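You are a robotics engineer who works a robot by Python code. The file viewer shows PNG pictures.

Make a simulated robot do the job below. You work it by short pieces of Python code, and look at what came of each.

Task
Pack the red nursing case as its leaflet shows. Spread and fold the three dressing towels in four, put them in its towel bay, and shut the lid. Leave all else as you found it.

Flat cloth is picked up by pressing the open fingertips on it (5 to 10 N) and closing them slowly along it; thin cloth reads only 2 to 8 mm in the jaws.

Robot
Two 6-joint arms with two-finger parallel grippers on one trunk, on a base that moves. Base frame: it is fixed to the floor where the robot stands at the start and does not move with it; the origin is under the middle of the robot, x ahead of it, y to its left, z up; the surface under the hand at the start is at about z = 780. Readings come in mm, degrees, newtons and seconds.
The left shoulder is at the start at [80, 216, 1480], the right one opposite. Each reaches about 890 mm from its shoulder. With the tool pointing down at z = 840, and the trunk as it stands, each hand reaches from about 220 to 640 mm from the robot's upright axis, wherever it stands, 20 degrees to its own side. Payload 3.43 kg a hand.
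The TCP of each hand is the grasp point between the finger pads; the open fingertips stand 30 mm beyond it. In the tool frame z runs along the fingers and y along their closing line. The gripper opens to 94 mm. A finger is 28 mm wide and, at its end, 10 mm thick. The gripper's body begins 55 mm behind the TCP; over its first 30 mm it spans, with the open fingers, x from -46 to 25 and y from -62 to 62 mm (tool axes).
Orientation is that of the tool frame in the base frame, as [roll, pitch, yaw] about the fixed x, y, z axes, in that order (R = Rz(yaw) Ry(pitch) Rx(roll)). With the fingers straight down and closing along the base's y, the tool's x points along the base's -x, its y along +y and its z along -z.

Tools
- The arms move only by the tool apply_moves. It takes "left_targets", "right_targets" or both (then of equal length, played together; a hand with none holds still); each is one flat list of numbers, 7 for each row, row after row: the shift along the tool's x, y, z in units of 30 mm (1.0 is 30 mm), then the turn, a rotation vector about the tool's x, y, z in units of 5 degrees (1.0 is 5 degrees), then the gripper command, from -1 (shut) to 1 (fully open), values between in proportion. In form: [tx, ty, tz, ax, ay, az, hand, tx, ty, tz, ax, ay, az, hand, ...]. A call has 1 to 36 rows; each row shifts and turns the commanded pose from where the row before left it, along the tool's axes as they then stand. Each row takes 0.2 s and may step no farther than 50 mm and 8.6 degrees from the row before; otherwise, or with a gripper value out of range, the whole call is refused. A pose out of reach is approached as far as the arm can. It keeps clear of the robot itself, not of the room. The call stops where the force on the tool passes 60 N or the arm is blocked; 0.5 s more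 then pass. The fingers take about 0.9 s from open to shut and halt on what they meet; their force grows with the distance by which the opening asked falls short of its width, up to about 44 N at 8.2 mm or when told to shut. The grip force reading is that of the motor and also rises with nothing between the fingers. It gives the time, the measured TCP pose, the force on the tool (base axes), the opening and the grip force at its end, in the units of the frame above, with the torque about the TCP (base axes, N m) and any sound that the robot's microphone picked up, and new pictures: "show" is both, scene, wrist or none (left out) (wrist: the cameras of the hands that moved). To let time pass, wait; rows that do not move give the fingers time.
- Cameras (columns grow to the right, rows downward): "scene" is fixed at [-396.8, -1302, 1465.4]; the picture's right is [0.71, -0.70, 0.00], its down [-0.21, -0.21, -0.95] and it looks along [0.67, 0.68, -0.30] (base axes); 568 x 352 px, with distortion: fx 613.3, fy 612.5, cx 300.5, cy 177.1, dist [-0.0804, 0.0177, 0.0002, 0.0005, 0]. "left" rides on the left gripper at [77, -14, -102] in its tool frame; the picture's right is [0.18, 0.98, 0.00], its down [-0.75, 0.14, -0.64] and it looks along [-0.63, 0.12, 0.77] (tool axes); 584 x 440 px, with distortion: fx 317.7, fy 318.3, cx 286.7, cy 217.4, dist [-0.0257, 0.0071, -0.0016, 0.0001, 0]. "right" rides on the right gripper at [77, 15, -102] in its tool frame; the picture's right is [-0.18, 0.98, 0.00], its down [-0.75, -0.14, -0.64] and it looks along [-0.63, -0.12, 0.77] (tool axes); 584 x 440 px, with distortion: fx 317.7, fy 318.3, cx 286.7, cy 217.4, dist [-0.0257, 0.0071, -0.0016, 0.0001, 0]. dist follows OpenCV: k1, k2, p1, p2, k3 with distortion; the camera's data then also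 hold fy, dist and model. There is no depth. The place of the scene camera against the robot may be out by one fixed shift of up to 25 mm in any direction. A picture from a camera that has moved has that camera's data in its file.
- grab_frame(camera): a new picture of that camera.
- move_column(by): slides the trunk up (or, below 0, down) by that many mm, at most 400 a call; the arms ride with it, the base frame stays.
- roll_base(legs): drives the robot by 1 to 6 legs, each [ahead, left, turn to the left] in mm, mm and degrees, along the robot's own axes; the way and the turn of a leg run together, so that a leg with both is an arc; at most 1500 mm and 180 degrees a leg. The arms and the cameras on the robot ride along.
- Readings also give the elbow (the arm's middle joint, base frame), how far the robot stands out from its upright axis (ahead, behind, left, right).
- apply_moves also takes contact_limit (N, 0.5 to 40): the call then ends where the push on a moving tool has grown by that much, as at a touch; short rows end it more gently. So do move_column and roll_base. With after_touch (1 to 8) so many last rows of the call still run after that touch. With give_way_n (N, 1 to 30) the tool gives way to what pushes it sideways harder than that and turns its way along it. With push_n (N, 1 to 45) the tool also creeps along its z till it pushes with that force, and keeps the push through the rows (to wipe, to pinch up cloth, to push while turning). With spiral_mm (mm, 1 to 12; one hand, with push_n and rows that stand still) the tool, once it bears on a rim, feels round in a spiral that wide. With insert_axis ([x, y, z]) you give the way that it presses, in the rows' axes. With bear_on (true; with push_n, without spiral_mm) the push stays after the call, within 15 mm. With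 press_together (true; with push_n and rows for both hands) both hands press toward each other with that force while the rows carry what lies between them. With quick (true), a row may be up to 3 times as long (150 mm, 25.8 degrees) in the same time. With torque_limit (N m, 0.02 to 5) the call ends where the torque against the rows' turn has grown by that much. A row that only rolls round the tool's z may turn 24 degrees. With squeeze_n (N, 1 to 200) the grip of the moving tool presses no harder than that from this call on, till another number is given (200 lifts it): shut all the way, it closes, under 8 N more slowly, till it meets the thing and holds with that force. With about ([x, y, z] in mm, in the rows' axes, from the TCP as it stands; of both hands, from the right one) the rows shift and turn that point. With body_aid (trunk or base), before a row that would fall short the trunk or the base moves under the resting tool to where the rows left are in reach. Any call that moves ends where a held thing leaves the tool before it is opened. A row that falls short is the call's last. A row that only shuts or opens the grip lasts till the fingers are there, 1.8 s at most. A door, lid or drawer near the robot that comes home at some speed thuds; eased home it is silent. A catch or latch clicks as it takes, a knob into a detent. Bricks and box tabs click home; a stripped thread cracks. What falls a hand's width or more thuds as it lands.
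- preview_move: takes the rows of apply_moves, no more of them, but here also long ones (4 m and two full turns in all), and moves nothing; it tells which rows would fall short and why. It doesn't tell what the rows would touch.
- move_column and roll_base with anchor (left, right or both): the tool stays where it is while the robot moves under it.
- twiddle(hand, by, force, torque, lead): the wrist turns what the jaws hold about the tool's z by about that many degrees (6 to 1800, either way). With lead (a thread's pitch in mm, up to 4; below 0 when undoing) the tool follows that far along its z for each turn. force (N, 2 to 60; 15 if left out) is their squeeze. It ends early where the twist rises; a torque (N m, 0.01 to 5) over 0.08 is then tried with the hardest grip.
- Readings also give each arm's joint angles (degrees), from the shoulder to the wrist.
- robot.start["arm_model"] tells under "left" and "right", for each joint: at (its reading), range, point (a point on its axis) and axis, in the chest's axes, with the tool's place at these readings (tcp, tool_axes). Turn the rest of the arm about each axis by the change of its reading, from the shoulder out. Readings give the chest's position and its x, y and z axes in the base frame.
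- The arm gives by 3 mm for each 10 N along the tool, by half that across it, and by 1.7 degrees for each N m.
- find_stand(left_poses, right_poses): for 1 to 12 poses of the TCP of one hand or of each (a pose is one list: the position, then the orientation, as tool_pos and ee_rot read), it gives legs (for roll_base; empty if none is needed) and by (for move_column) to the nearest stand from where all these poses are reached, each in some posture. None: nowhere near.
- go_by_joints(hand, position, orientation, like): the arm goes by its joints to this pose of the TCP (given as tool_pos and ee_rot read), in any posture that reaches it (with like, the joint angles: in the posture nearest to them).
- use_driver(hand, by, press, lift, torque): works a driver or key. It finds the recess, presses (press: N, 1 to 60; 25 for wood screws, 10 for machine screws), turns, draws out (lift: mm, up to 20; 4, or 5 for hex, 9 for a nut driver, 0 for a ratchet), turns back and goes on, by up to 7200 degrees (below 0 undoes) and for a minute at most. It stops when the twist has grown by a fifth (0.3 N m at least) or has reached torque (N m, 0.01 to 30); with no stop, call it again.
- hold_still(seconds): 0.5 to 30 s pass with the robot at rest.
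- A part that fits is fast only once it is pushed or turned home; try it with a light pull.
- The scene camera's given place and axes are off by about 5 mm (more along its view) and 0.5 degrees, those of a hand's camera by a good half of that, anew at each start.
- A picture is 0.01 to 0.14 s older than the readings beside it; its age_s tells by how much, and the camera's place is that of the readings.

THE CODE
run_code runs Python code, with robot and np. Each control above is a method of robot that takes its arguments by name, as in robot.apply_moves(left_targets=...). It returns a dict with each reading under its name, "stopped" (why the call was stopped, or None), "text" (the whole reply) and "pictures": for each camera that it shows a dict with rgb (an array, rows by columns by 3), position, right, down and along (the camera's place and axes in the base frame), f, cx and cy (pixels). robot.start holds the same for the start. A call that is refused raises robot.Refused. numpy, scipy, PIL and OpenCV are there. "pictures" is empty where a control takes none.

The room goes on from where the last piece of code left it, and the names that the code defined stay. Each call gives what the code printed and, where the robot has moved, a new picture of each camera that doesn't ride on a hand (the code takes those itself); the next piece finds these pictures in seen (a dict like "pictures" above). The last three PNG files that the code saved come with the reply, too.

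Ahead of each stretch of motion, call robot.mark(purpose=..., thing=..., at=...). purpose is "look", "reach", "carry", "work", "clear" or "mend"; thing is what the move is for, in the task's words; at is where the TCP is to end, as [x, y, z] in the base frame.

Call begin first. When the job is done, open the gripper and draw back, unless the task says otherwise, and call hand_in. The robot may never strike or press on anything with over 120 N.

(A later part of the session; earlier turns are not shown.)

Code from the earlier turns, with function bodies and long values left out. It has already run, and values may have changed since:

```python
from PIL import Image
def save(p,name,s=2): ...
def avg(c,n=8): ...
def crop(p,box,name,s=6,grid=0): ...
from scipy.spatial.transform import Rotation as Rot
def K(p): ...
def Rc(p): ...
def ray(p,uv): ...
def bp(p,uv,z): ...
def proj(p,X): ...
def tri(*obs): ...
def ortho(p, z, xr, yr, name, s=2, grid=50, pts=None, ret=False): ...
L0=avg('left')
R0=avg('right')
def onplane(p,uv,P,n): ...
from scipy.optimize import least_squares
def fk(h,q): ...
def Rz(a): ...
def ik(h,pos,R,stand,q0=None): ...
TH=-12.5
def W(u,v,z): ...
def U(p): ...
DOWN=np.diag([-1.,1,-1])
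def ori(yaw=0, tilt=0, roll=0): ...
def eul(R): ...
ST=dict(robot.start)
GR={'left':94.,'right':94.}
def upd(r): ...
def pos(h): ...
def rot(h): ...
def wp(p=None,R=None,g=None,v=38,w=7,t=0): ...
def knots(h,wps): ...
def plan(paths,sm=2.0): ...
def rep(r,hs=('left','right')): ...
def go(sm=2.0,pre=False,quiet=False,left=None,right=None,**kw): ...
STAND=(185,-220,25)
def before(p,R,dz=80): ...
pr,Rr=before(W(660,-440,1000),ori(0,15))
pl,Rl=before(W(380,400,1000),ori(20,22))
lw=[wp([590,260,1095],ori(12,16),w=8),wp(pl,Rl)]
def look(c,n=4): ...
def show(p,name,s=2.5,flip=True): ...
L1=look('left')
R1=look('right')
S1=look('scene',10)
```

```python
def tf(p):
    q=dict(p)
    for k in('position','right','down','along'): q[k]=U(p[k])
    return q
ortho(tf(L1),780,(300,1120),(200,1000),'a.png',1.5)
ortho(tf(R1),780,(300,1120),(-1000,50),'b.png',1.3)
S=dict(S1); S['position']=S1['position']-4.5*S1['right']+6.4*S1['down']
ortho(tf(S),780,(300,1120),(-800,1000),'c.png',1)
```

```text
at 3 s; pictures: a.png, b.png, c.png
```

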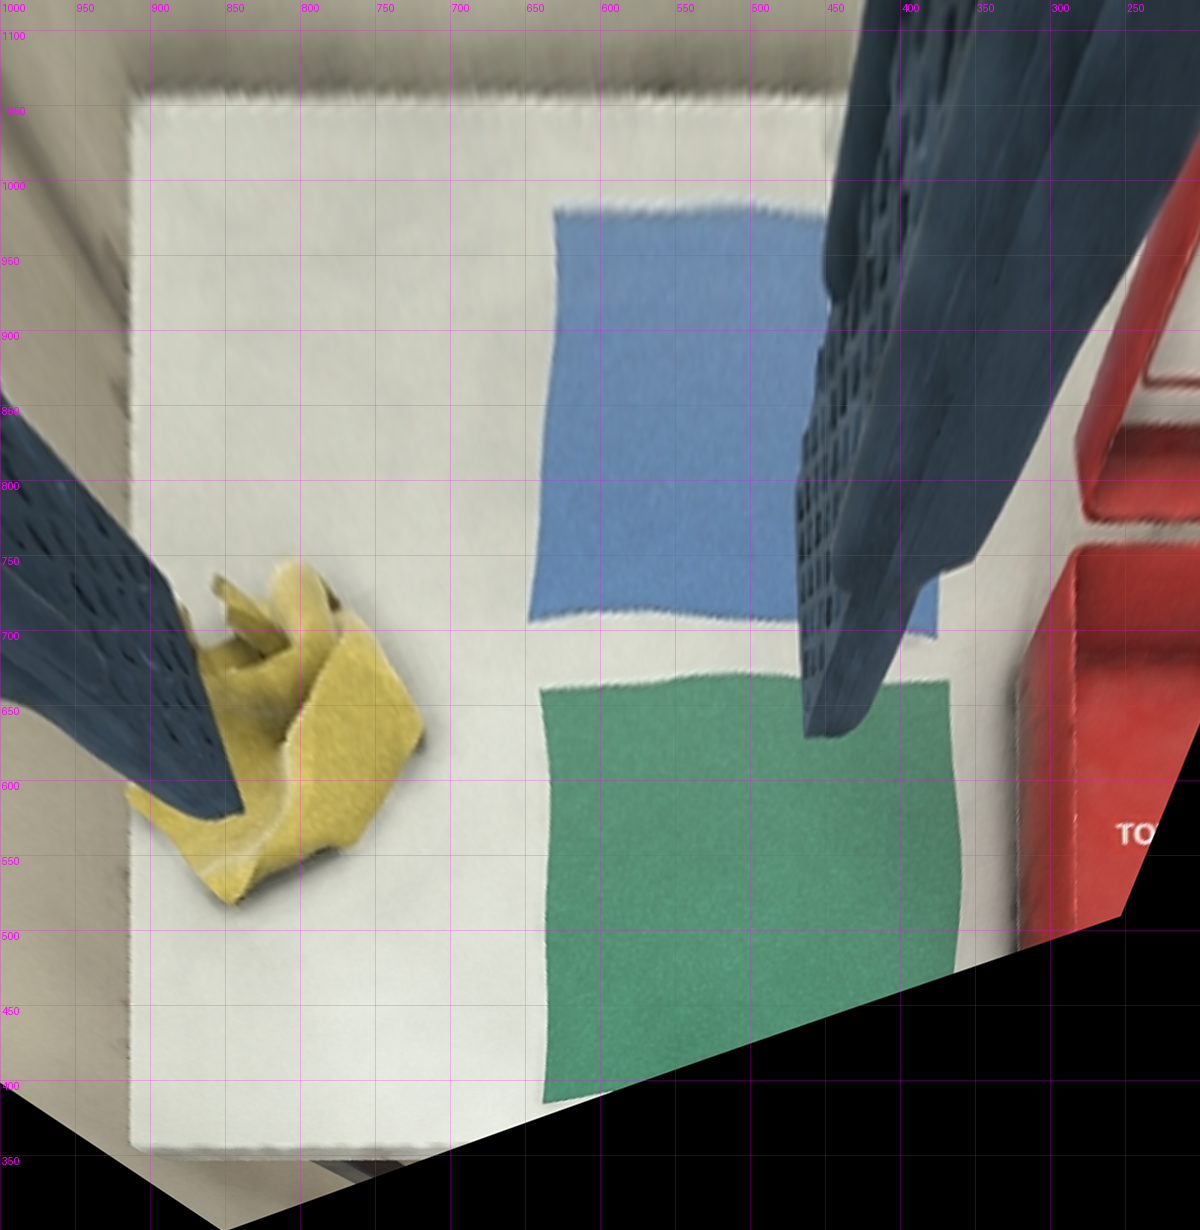

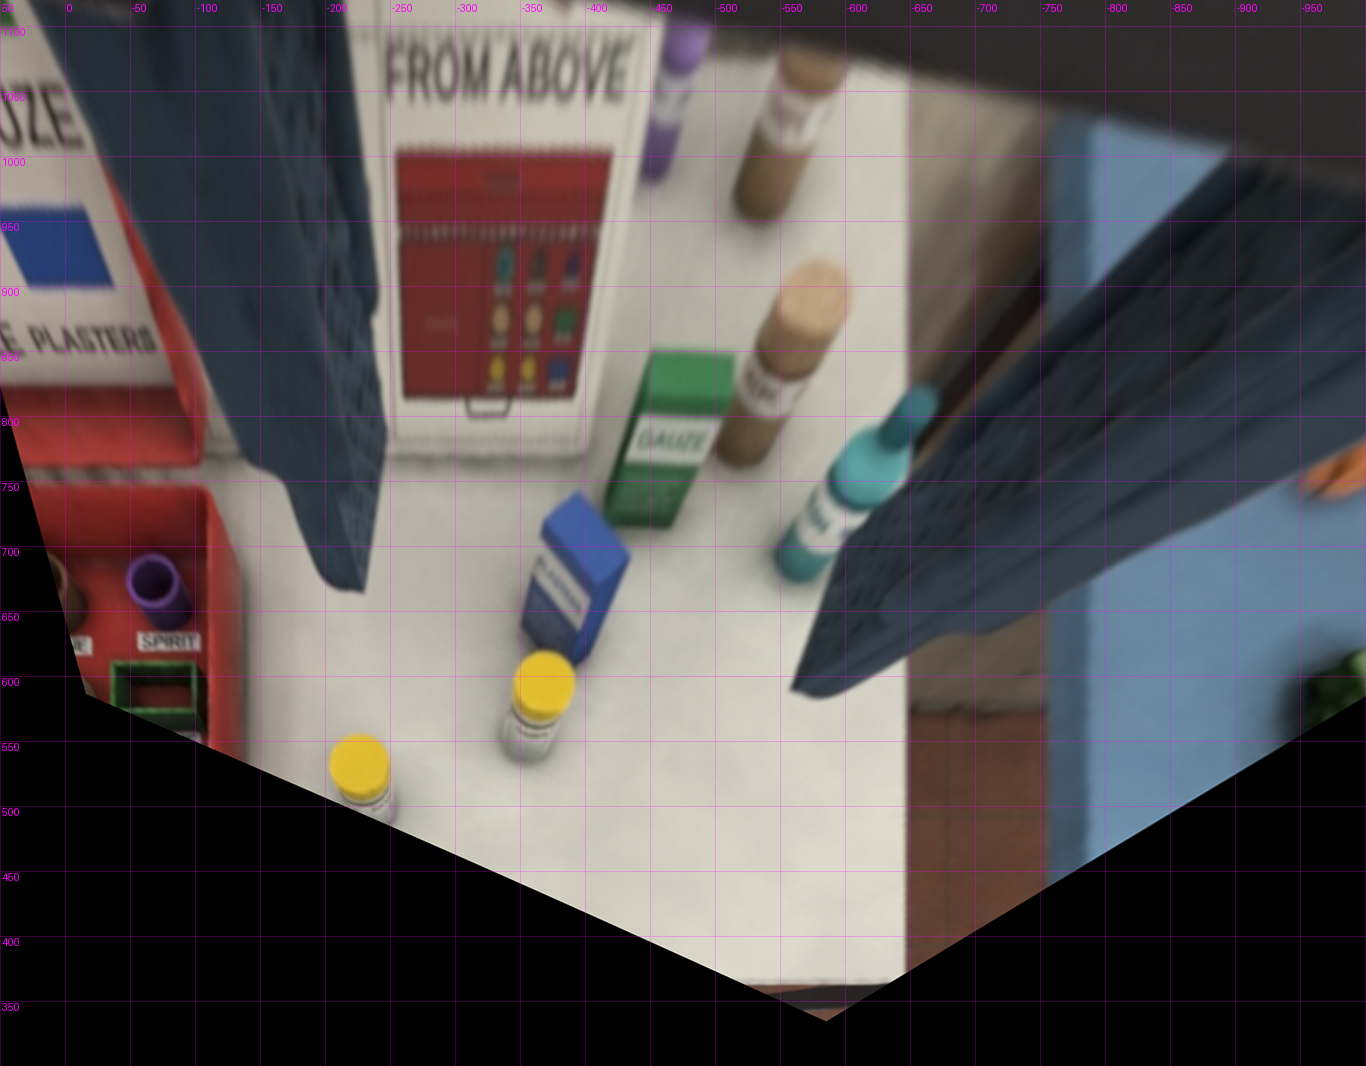

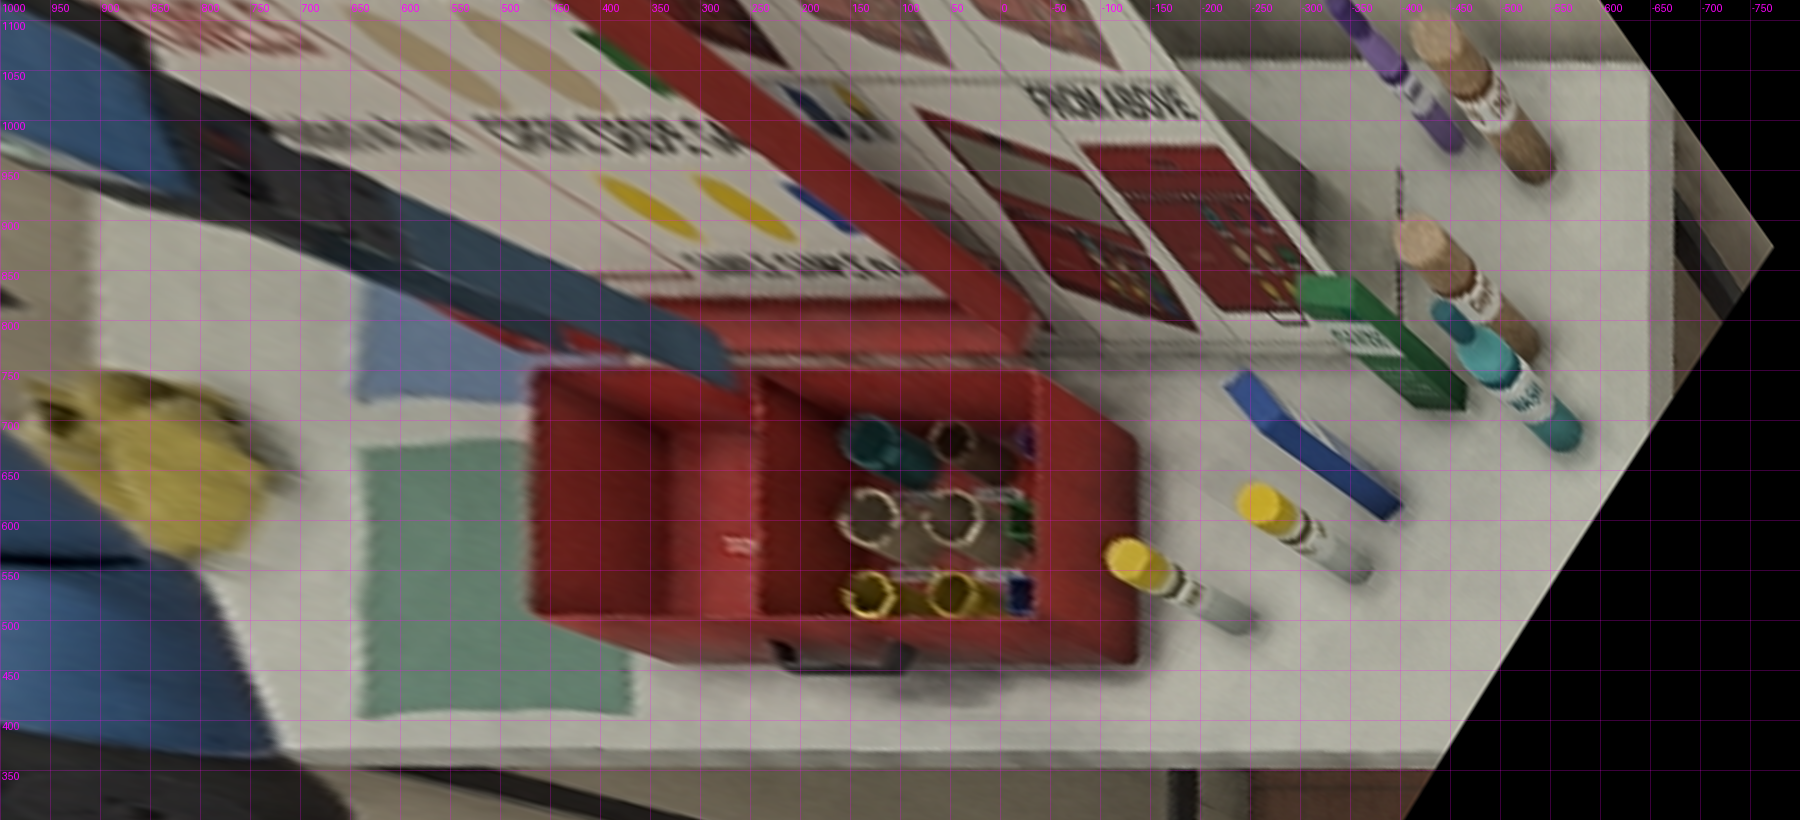

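```python
St=tf(S)
for n,uv in [('topR',(453,173.3)),('midR',(426,235))]: print(n,onplane(St,uv,[770,-400,780],np.array([0,1,0])))
tr=onplane(St,(453,173.3),[770,-400,780],np.array([0,1,0]));print('topL',bp(St,(347.5,137),tr[2]))
def cropf(p,box,name,s=5,grid=10):
    # like crop but turned by 180 degrees; labels stay raw pixel coordinates
    from PIL import ImageDraw
    im=Image.fromarray(p['rgb']).crop(box); im=im.resize((int(im.width*s),int(im.height*s)),Image.BICUBIC).rotate(180)
    d=ImageDraw.Draw(im);Wd,H=im.size
    us=range((box[0]//grid+1)*grid,box[2],grid);vs=range((box[1]//grid+1)*grid,box[3],grid)
    for u in us: x=Wd-(u-box[0]+.5)*s; d.line([(x,0),(x,8)],fill=(255,0,255)); d.text((x+2,8),str(u),fill=(255,0,255))
    for v in vs: y=H-(v-box[1]+.5)*s; d.line([(0,y),(8,y)],fill=(255,0,255)); d.text((10,y-4),str(v),fill=(255,0,255))
    for u in us:
        for v in vs:
            x=Wd-(u-box[0]+.5)*s;y=H-(v-box[1]+.5)*s; d.ellipse([x-1,y-1,x+1,y+1],fill=(255,0,255))
    im.save(name)
crop(R1,(180,0,420,290),'a.png',5,10)
crop(S1,(330,225,530,345),'b.png',8,10)
```

```text
topR [ 910.3 -400.  1041.3]
midR [ 837. -400.  903.]
topL [ 912.2   14.6 1041.3]
at 3 s; pictures: a.png, b.png
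```

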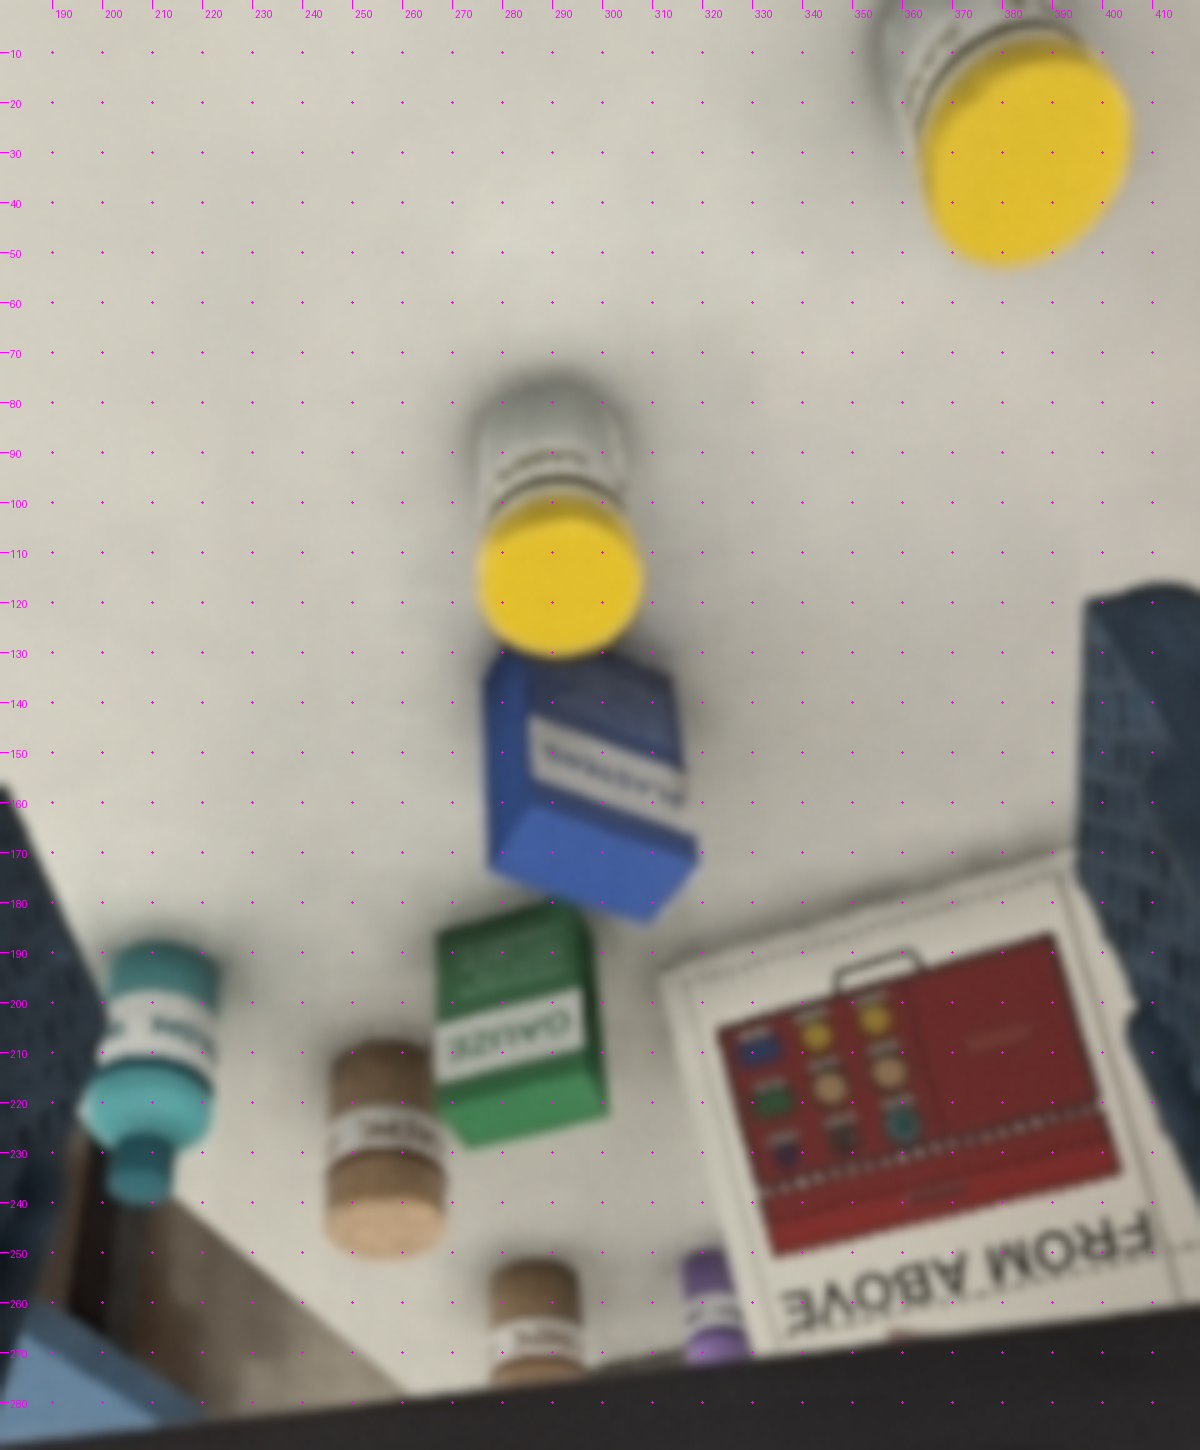

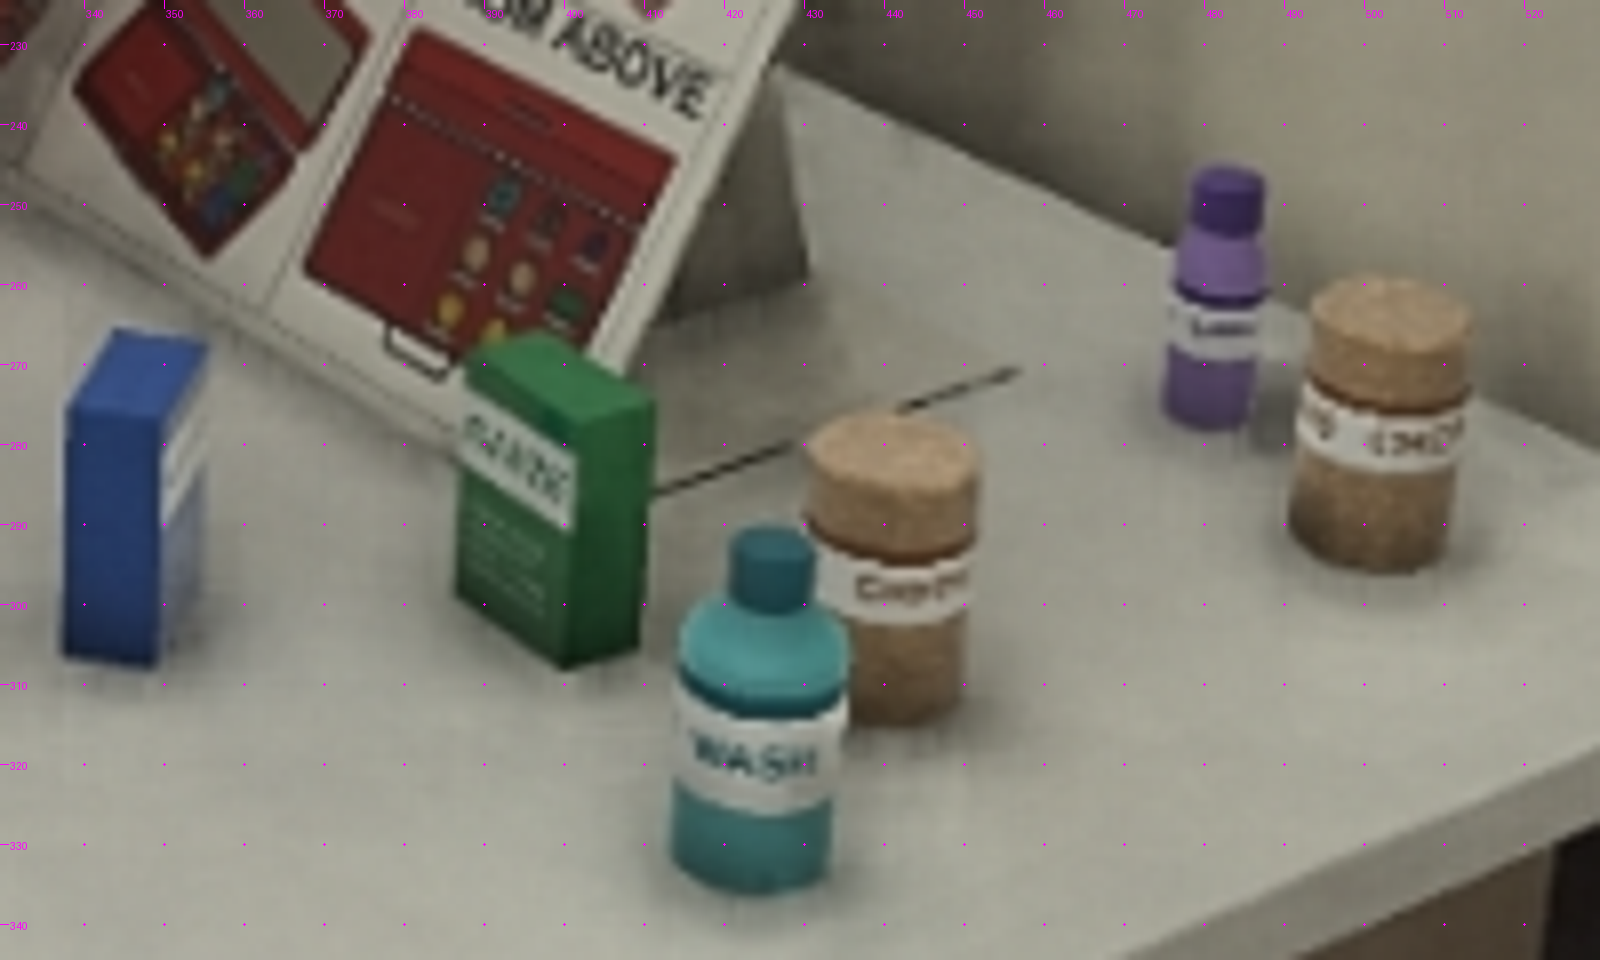

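```python
def drive(u,v,hd,**kw):
    x,y,h=ST['robot x, y, heading'];c=W(u,v,0);dh=TH+hd-h
    d=Rz(-h-dh/2)@np.array([c[0]-x,c[1]-y,0]);a=np.radians(dh)/2
    if abs(a)>1e-4: d*=a/np.sin(a)
    r=upd(robot.roll_base(legs=[[float(d[0]),float(d[1]),float(dh)]],**kw));x,y,h=ST['robot x, y, heading']
    print('stand',U([x,y,0])[:2],h-TH,ST['chest position'],ST['stands out']);rep(r);return r
def stand(): x,y,h=ST['robot x, y, heading'];return (x,y,h,ST['chest position'][2])
c=W(195,-245,0)
for zs in(1340,1360,1380):
    st=(c[0],c[1],TH+25,zs)
    print(zs,[ (round(ik('right',W(*p),R,st)[1])) for p,R in [((985,-450,848),ori(55,20)),((960,-490,960),ori(55,20)),((700,-400,960),ori(20,20)),((600,-200,960),ori(10,20)),((652,-78,950),ori(0,20)),((652,78,950),ori(0,20)),((958,-536,848),ori(0,20))]])
robot.mark(purpose='reach',thing='spirit bottle',at=[float(x) for x in W(670,-465,1080)])
r=drive(195,-245,25)
R2=look('right');L2=look('left');show(R2,'a.png',2);show(L2,'b.png',2)
```

```text
1340 [0, 0, 0, 0, 0, 0, 0]
1360 [0, 0, 0, 0, 0, 0, 0]
1380 [1, 0, 0, 0, 0, 0, 0]
stand [ 197.6 -242.6] 25.2 [140.3, -284.3, 1479.8] [470.0, 390.0, 540.0, 460.0]
t 5.6 stopped: None
  left uvz [ 392.3  373.3 1080.5] yaw/tilt/roll [20.1 21.9 -0. ] F [ 0.6 -0.6 -1.6] gap 94.0 gf 0.1
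  right uvz [ 673.  -466.1 1079.6] yaw/tilt/roll [ 0.  15.1  0.1] F [-1.4 -1.7  1.3] gap 94.0 gf 0.1
at 6 s; pictures: scene, a.png, b.png
```

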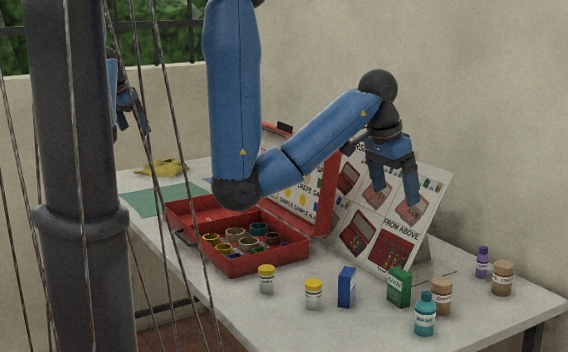

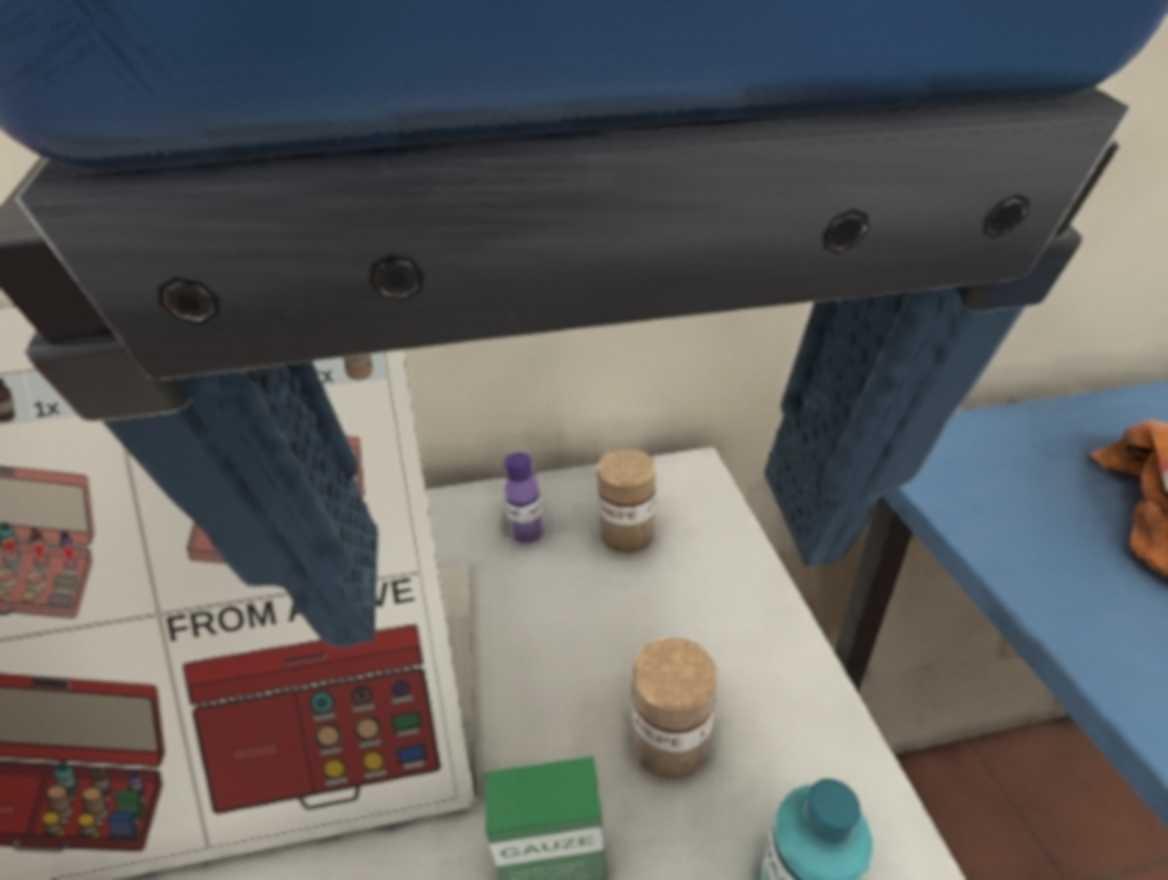

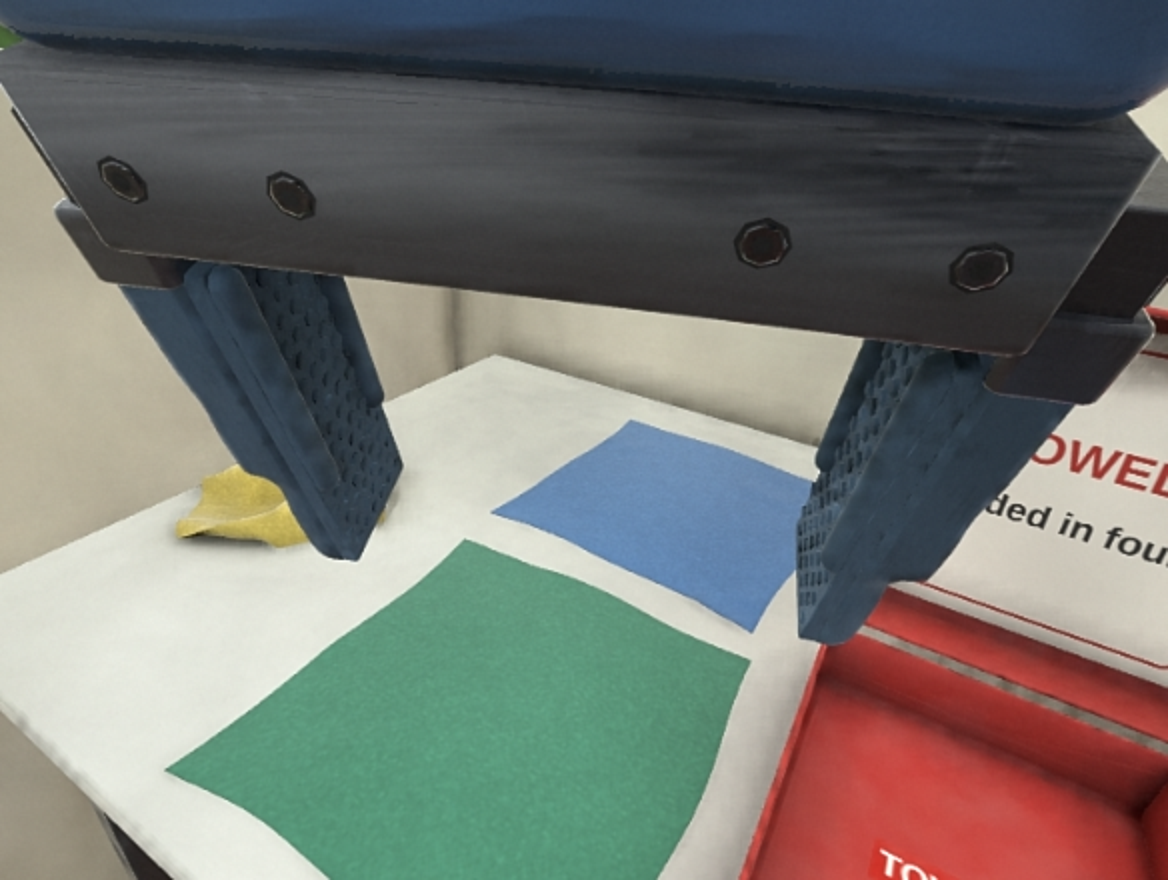

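```python
r=upd(robot.move_column(by=-120));rep(r);print(ST['chest position'])
R3=look('right');L3=look('left')
crop(R2,(130,0,470,240),'a.png',4.5,10);crop(R3,(100,0,470,260),'b.png',4.2,10)
```

```text
t 7.6 stopped: None
  left uvz [391.5 374.9 960.9] yaw/tilt/roll [20.2 21.9 -0.1] F [-0.2  0.8  0.4] gap 94.0 gf 0.1
  right uvz [ 672.  -465.   960.7] yaw/tilt/roll [ 0.  15.1  0. ] F [-1.   2.5  0.9] gap 94.0 gf 0.1
[139.3, -282.4, 1359.4]
at 8 s; pictures: scene, a.png, b.png
```

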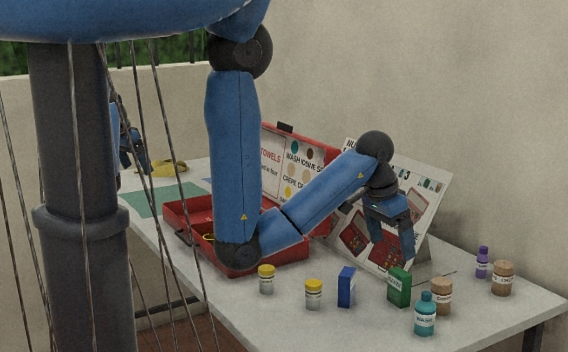

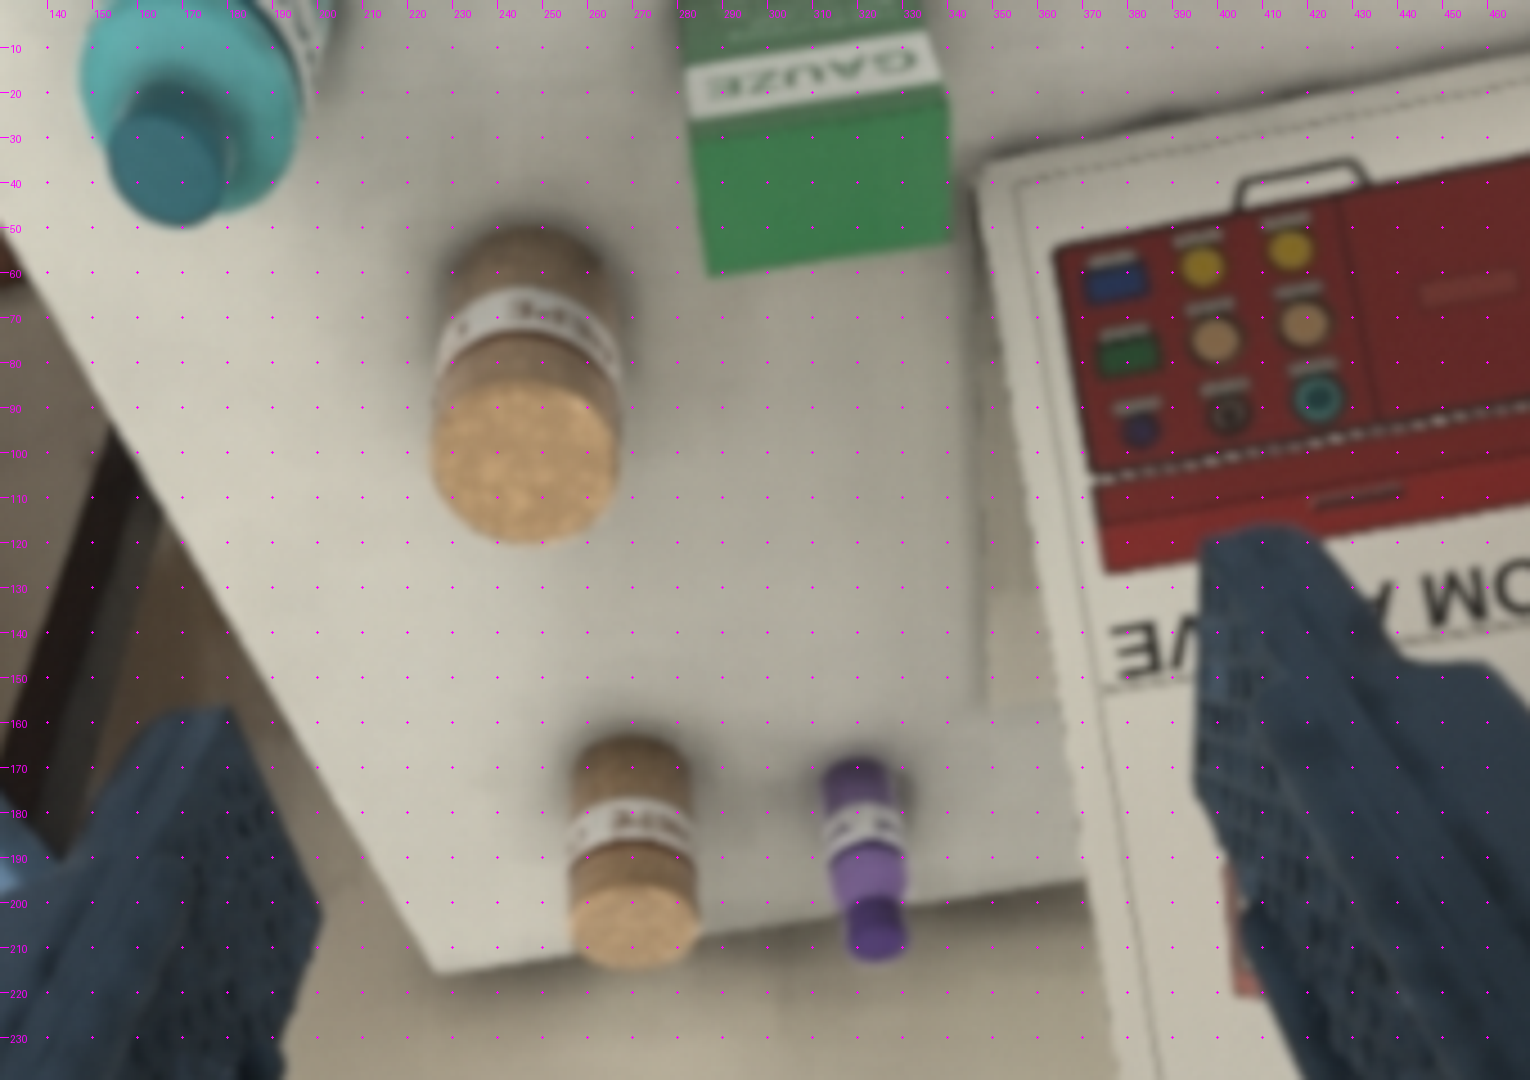

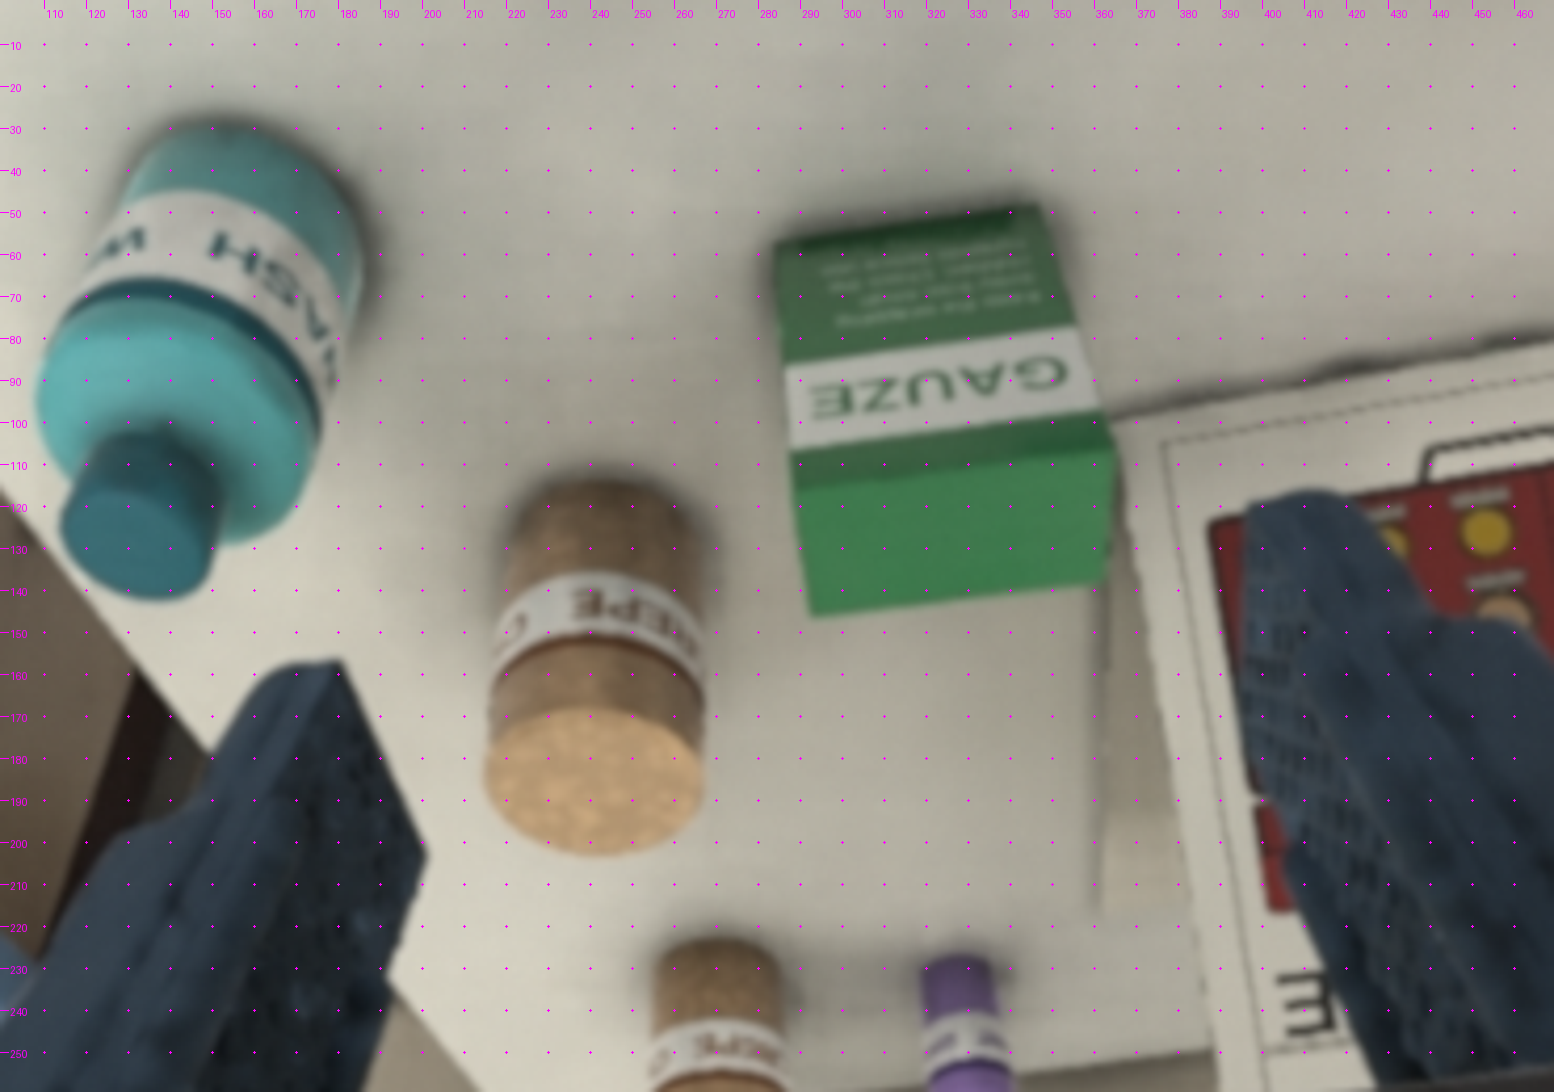

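```python
R0['tcp']=np.array(robot.start['right_tool_pos']);R0['R']=Rot.from_euler('xyz',robot.start['right_ee_rot'],degrees=True).as_matrix()
L0['tcp']=np.array(robot.start['left_tool_pos']);L0['R']=Rot.from_euler('xyz',robot.start['left_ee_rot'],degrees=True).as_matrix()
V={'R0':R0,'R1':R1,'R2':R2,'R3':R3,'S':S1}
OB={
'wash':{'R1':(207.5,237),'R2':(166.3,37.7),'R3':(132,129.5),'S':(426,292.6)},
'crepe1':{'R0':(29,323),'R1':(256.7,245.2),'R2':(245.5,102.5),'R3':(241,185.7),'S':(441,280.8)},
'crepe2':{'R2':(270.2,205.5),'S':(503.3,263.8)},
'spirit':{'R2':(324.3,209),'S':(483,247.2)},
'gFR':{'R2':(283.3,30.5),'R3':(289.3,116),'S':(400.5,277)},
'gFL':{'R1':(299.5,215),'R2':(340,22.5),'R3':(365,105.5),'S':(387.5,270)},
'gBR':{'R1':(273,229.3),'R2':(286.7,61),'R3':(292.2,146.3),'S':(411.3,274.3)},
'gBL':{'R1':(301.5,222),'R2':(341,53),'R3':(362,137.5),'S':(397.5,266)},
'gbR':{'R1':(267,186),'R3':(283.5,57),'S':(400,308)},
'gbL':{'R1':(293.5,179.5),'R3':(347,47.5),'S':(386.3,299)},
'dot':{'R1':(354.5,203.2),'R2':(416.2,55),'R3':(453.3,126.2),'S':(385.7,263.2)},
'lc1':{'R1':(323,205),'R2':(363.3,54.5),'R3':(387,123.5)},
'lc2':{'R1':(334,251),'R2':(375.2,127),'R3':(401.3,216.5),'S':(414.3,244.3)},
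's1':{'R0':(197.5,150.5),'R1':(385.5,32),'S':(266,266.7)},
's2':{'R0':(88,194),'R1':(291.7,117),'S':(313,282)},
'pN':{'R0':(69.5,237),'R1':(286,161),'S':(337.7,275.3)},
'pR':{'R0':(58,248.5),'R1':(277.3,173.3),'S':(349.5,276.3)},
'pF':{'R1':(309.5,184.5),'S':(355.7,267)},
'pL':{'R1':(319.5,171.5),'S':(343.7,265.5)},
'SsA':{'R0':(516,143),'S':(210.5,236.3)},
'Sio':{'R0':(398.3,246),'S':(272.2,234.3)},
}
CAL={'R':np.zeros(6),'L':np.zeros(6),'S':np.zeros(6)}
def corr(p,c):
    # c: shift (tool axes, or base axes for the scene), turn in degrees about the camera's own axes
    q=dict(p);Rm=Rc(p).T@Rot.from_rotvec(np.radians(c[3:])).as_matrix()
    q['right'],q['down'],q['along']=Rm.T;q['position']=p['position']+(p['R']@c[:3] if 'R' in p else c[:3]);return q
FING={'R':[((14,-1,30),(180,156.5)),((-14,-1,30),(201,203)),((14,1,30),(396,119)),((-14,1,30),(395,175))],
      'L':[((14,-1,30),(184,121)),((-14,-1,30),(185,180)),((14,1,30),(408,161)),((-14,1,30),(382,206))]}
def ba(verbose=True):
    names=list(OB);X0=np.array([tri(*[(corr(V[k],CAL[k[0]]),uv) for k,uv in OB[n].items()])[0] for n in names])
    def f(x,full=False):
        C={'R':x[:6],'L':x[6:12],'S':x[12:18]};w=x[18];X=x[19:].reshape(-1,3);cam={k:corr(V[k],C[k[0]]) for k in V};res=[];lab=[]
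        for k in V:
            ii=[i for i,n in enumerate(names) if k in OB[n]]
            if not ii: continue
            e=proj(cam[k],X[ii])-np.array([OB[names[i]][k] for i in ii]);res.append(e.ravel()/0.6);lab+=[(names[i],k,e[j]) for j,i in enumerate(ii)]
        for h,p in(('R',R0),('L',L0)):
            q=corr(p,C[h]);e=proj(q,[p['tcp']+p['R']@(np.array(a)*[1,w,1]) for a,_ in FING[h]])-np.array([b for _,b in FING[h]]);res.append(e.ravel()/2.5);lab+=[('fing',h,e[j]) for j in range(4)]
            res.append(C[h]/[2,2,2,.25,.25,.25])
        res.append(C['S']/[12,12,12,.4,.4,.4]);res.append([(w-48)/2])
        return lab if full else np.concatenate(res)
    r=least_squares(f,np.r_[CAL['R'],CAL['L'],CAL['S'],48,X0.ravel()],loss='soft_l1');x=r.x
    CAL['R'],CAL['L'],CAL['S']=x[:6],x[6:12],x[12:18]
    PT={n:U(p) for n,p in zip(names,x[19:].reshape(-1,3))}
    if verbose:
        for k in CAL: print(k,np.round(CAL[k],2).tolist())
        print('w',x[18])
        for n in PT: print(n,PT[n])
        print([(a,b,np.round(e,1).tolist()) for a,b,e in f(x,True) if np.abs(e).max()>1.2])
    return PT
PT=ba()
```

```text
R [-0.72, -0.96, 0.67, 0.17, -0.31, -0.03]
L [-1.72, -2.58, 2.3, -0.0, -0.09, 0.01]
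S [-16.62, -4.91, 3.84, -0.06, -0.03, -0.13]
w 49.67038311017318
wash [ 684.5 -564.   873.3]
crepe1 [ 771.4 -519.7  856.1]
crepe2 [ 955.8 -534.7  855.6]
spirit [ 977.4 -452.9  861.5]
gFR [ 704.7 -465.5  861.8]
gFL [ 709.8 -414.9  858.5]
gBR [ 733.1 -468.   860.1]
gBL [ 736.9 -416.5  858.8]
gbR [ 706.  -466.4  783.8]
gbL [ 708.7 -415.4  784. ]
dot [ 776.7 -329.9  820.6]
lc1 [ 771.1 -385.   809. ]
lc2 [ 812.8 -386.1  882.9]
s1 [ 494.7 -237.8  845.3]
s2 [ 547.3 -356.2  844.2]
pN [ 593.1 -384.7  860.9]
pR [ 610.  -404.2  861.4]
pF [ 651.2 -372.7  860.4]
pL [ 632.9 -351.6  860. ]
SsA [495.4  74.8 808.4]
Sio [641.2  -9.5 812.1]
[('gFL', 'R1', [-2.6, -1.6]), ('gFL', 'S', [0.4, -1.3]), ('fing', 'R', [-1.5, 0.5]), ('fing', 'R', [-0.3, -1.2]), ('fing', 'L', [0.5, 1.4]), ('fing', 'L', [0.6, -2.7]), ('fing', 'L', [-3.9, -0.7]), ('fing', 'L', [-0.3, 1.3])]
at 8 s; pictures: none, as the robot has not moved
```

```python
def cam(p,h=None):
    k='S' if 'R' not in p else (h or ('R' if (p['R'].T@(p['position']-p['tcp']))[1]>0 else 'L'))
    return tf(corr(p,CAL[k]))
def Ry(a): return Rot.from_euler('y',a,degrees=True).as_matrix()
OBS={'leaflet':(np.array([840,-192,911.]),Ry(28.3),np.array([4,208,150.])),
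     'lid':(np.array([735,88,951.]),Ry(11.5),np.array([27,232,114.])),
     'latch':(np.array([740,88,1075.]),Ry(11.5),np.array([8,32,16.])),
     'case':(np.array([565,90,812.]),np.eye(3),np.array([114,232,31.])),
     'wall':(np.array([1190,0,1000.]),np.eye(3),np.array([100,2000,1000.]))}
ITEM={'wash':(684.5,-564,873,21),'crepe1':(771.4,-519.7,856,22),'crepe2':(955.8,-534.7,856,22),'spirit':(977.4,-452.9,861,14),'gauze':(721,-441,860,28),'pl':(622,-378,861,29),'s1':(494.7,-237.8,845,18),'s2':(547.3,-356.2,845,18)}
def handpts(h,p,R,g):
    P=[]
    for s in(-1,1):
        for z,t in((30,10),(10,11),(5,22),(-25,22),(-55,22)):
            for x in(-14,14):
                for y in(g/2,g/2+t+2): P.append((x,s*y,z,0))
    for z in(-55,-85,-120):
        for x in(-46,-10,25):
            for y in(-62,-30,0,30,62): P.append((x,y,z,0))
    P+=[(77,15 if h=='right' else -14,-102,22),(50,0,-120,10),(0,0,-140,45),(0,0,-170,45),(0,0,-205,46),(-45,0,-110,20)]
    P=np.array(P,float);return (P[:,:3]@R.T+p),P[:,3]
def clear(h,wps,skip=(),sm=2.0,st=None):
    rows=plan({h:wps},sm)[h];p=pos(h);R=rot(h);q=np.array(ST[h+'_joint angles']);best={};mx=0
    for i,rw in enumerate(rows):
        p=p+R@rw[:3]*30;R=R@Rot.from_rotvec(np.radians(rw[3:6]*5)).as_matrix();g=(rw[6]+1)*47
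        q,e,pts=ik(h,p,R,st or stand(),q);mx=max(mx,e)
        A,ra=handpts(h,p,R,g)
        arm=np.array([pts[3]+(pts[5]-pts[3])*t for t in np.linspace(0,1,9)]+[pts[1]+(pts[3]-pts[1])*t for t in np.linspace(0,1,6)])
        A=np.vstack([A,arm])@Rz(-TH).T;ra=np.r_[ra,np.full(len(arm),52.)]
        for n,(c,Rb,hs) in OBS.items():
            if n in skip: continue
            d=np.linalg.norm(np.maximum(np.abs((A-c)@Rb)-hs,0),axis=1)-ra
            if d.min()<best.get(n,(1e9,))[0]: best[n]=(round(d.min()),i,int(d.argmin()))
        for n,(u,v,z,r_) in ITEM.items():
            if n in skip: continue
            d=np.hypot(np.maximum(np.hypot(A[:,0]-u,A[:,1]-v)-r_,0),np.maximum(A[:,2]-z,0))-ra
            if d.min()<best.get(n,(1e9,))[0]: best[n]=(round(d.min()),i,int(d.argmin()))
    print(h,len(rows),'rows; ik err',round(mx,1),{k:v for k,v in best.items() if v[0]<45},'q',q)
def gp(u,v,z,R,d=15): return W(u,v,z)-d*R[:,2]
Rs=ori(55,20);G=gp(977.4,-452.9,833,Rs)
pre=[wp(W(800,-520,960),ori(25,20),75),wp(W(945,-497,925),Rs,55)]
clear('right',pre);clear('right',pre+[wp(G+[0,0,40]-10*Rs[:,2]),wp(G,v=15)],skip=['spirit'])
t=go(right=pre,pre=True)
```

```text
right 10 rows; ik err 0.0 {'leaflet': (43, 8, 44), 'crepe2': (36, 9, 2)} q [ 40.7  36.5   0.   65.   18.9 -94.4 -67.9]
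right 15 rows; ik err 0.0 {'leaflet': (29, 10, 74), 'crepe2': (32, 9, 2)} q [ 36.2  42.9   0.   39.3  18.9 -74.6 -69.8]
10 every row is in reach
at 8 s; pictures: scene
```

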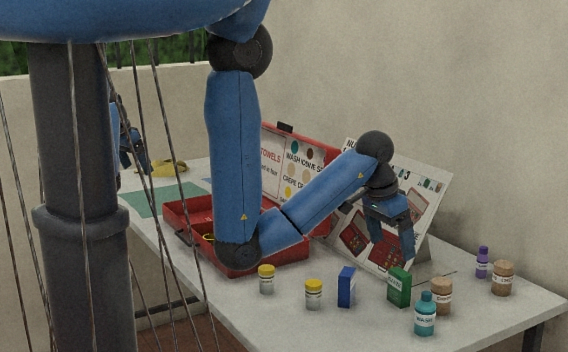

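```python
def mark(purpose,thing,p): robot.mark(purpose=purpose,thing=thing,at=[float(x) for x in p])
mark('reach','spirit bottle',G)
r=go(right=pre)
R4=look('right');show(R4,'a.png',2.5)
print(proj(cam(R4),[[977.4,-452.9,861.5],[977.4,-452.9,783]]))
crop(R4,(180,60,440,300),'b.png',5,10)
```

```text
t 10.2 stopped: None
  right uvz [ 945.1 -496.7  924.9] yaw/tilt/roll [54.8 19.9  0.2] F [0.  0.7 0.5] gap 55.9 gf 0.0
  > right joints allow a turn about the tool's z of: [240.0, -100.0]
[[295.2 166.4]
 [287.5  87.8]]
at 10 s; pictures: scene, a.png, b.png
```

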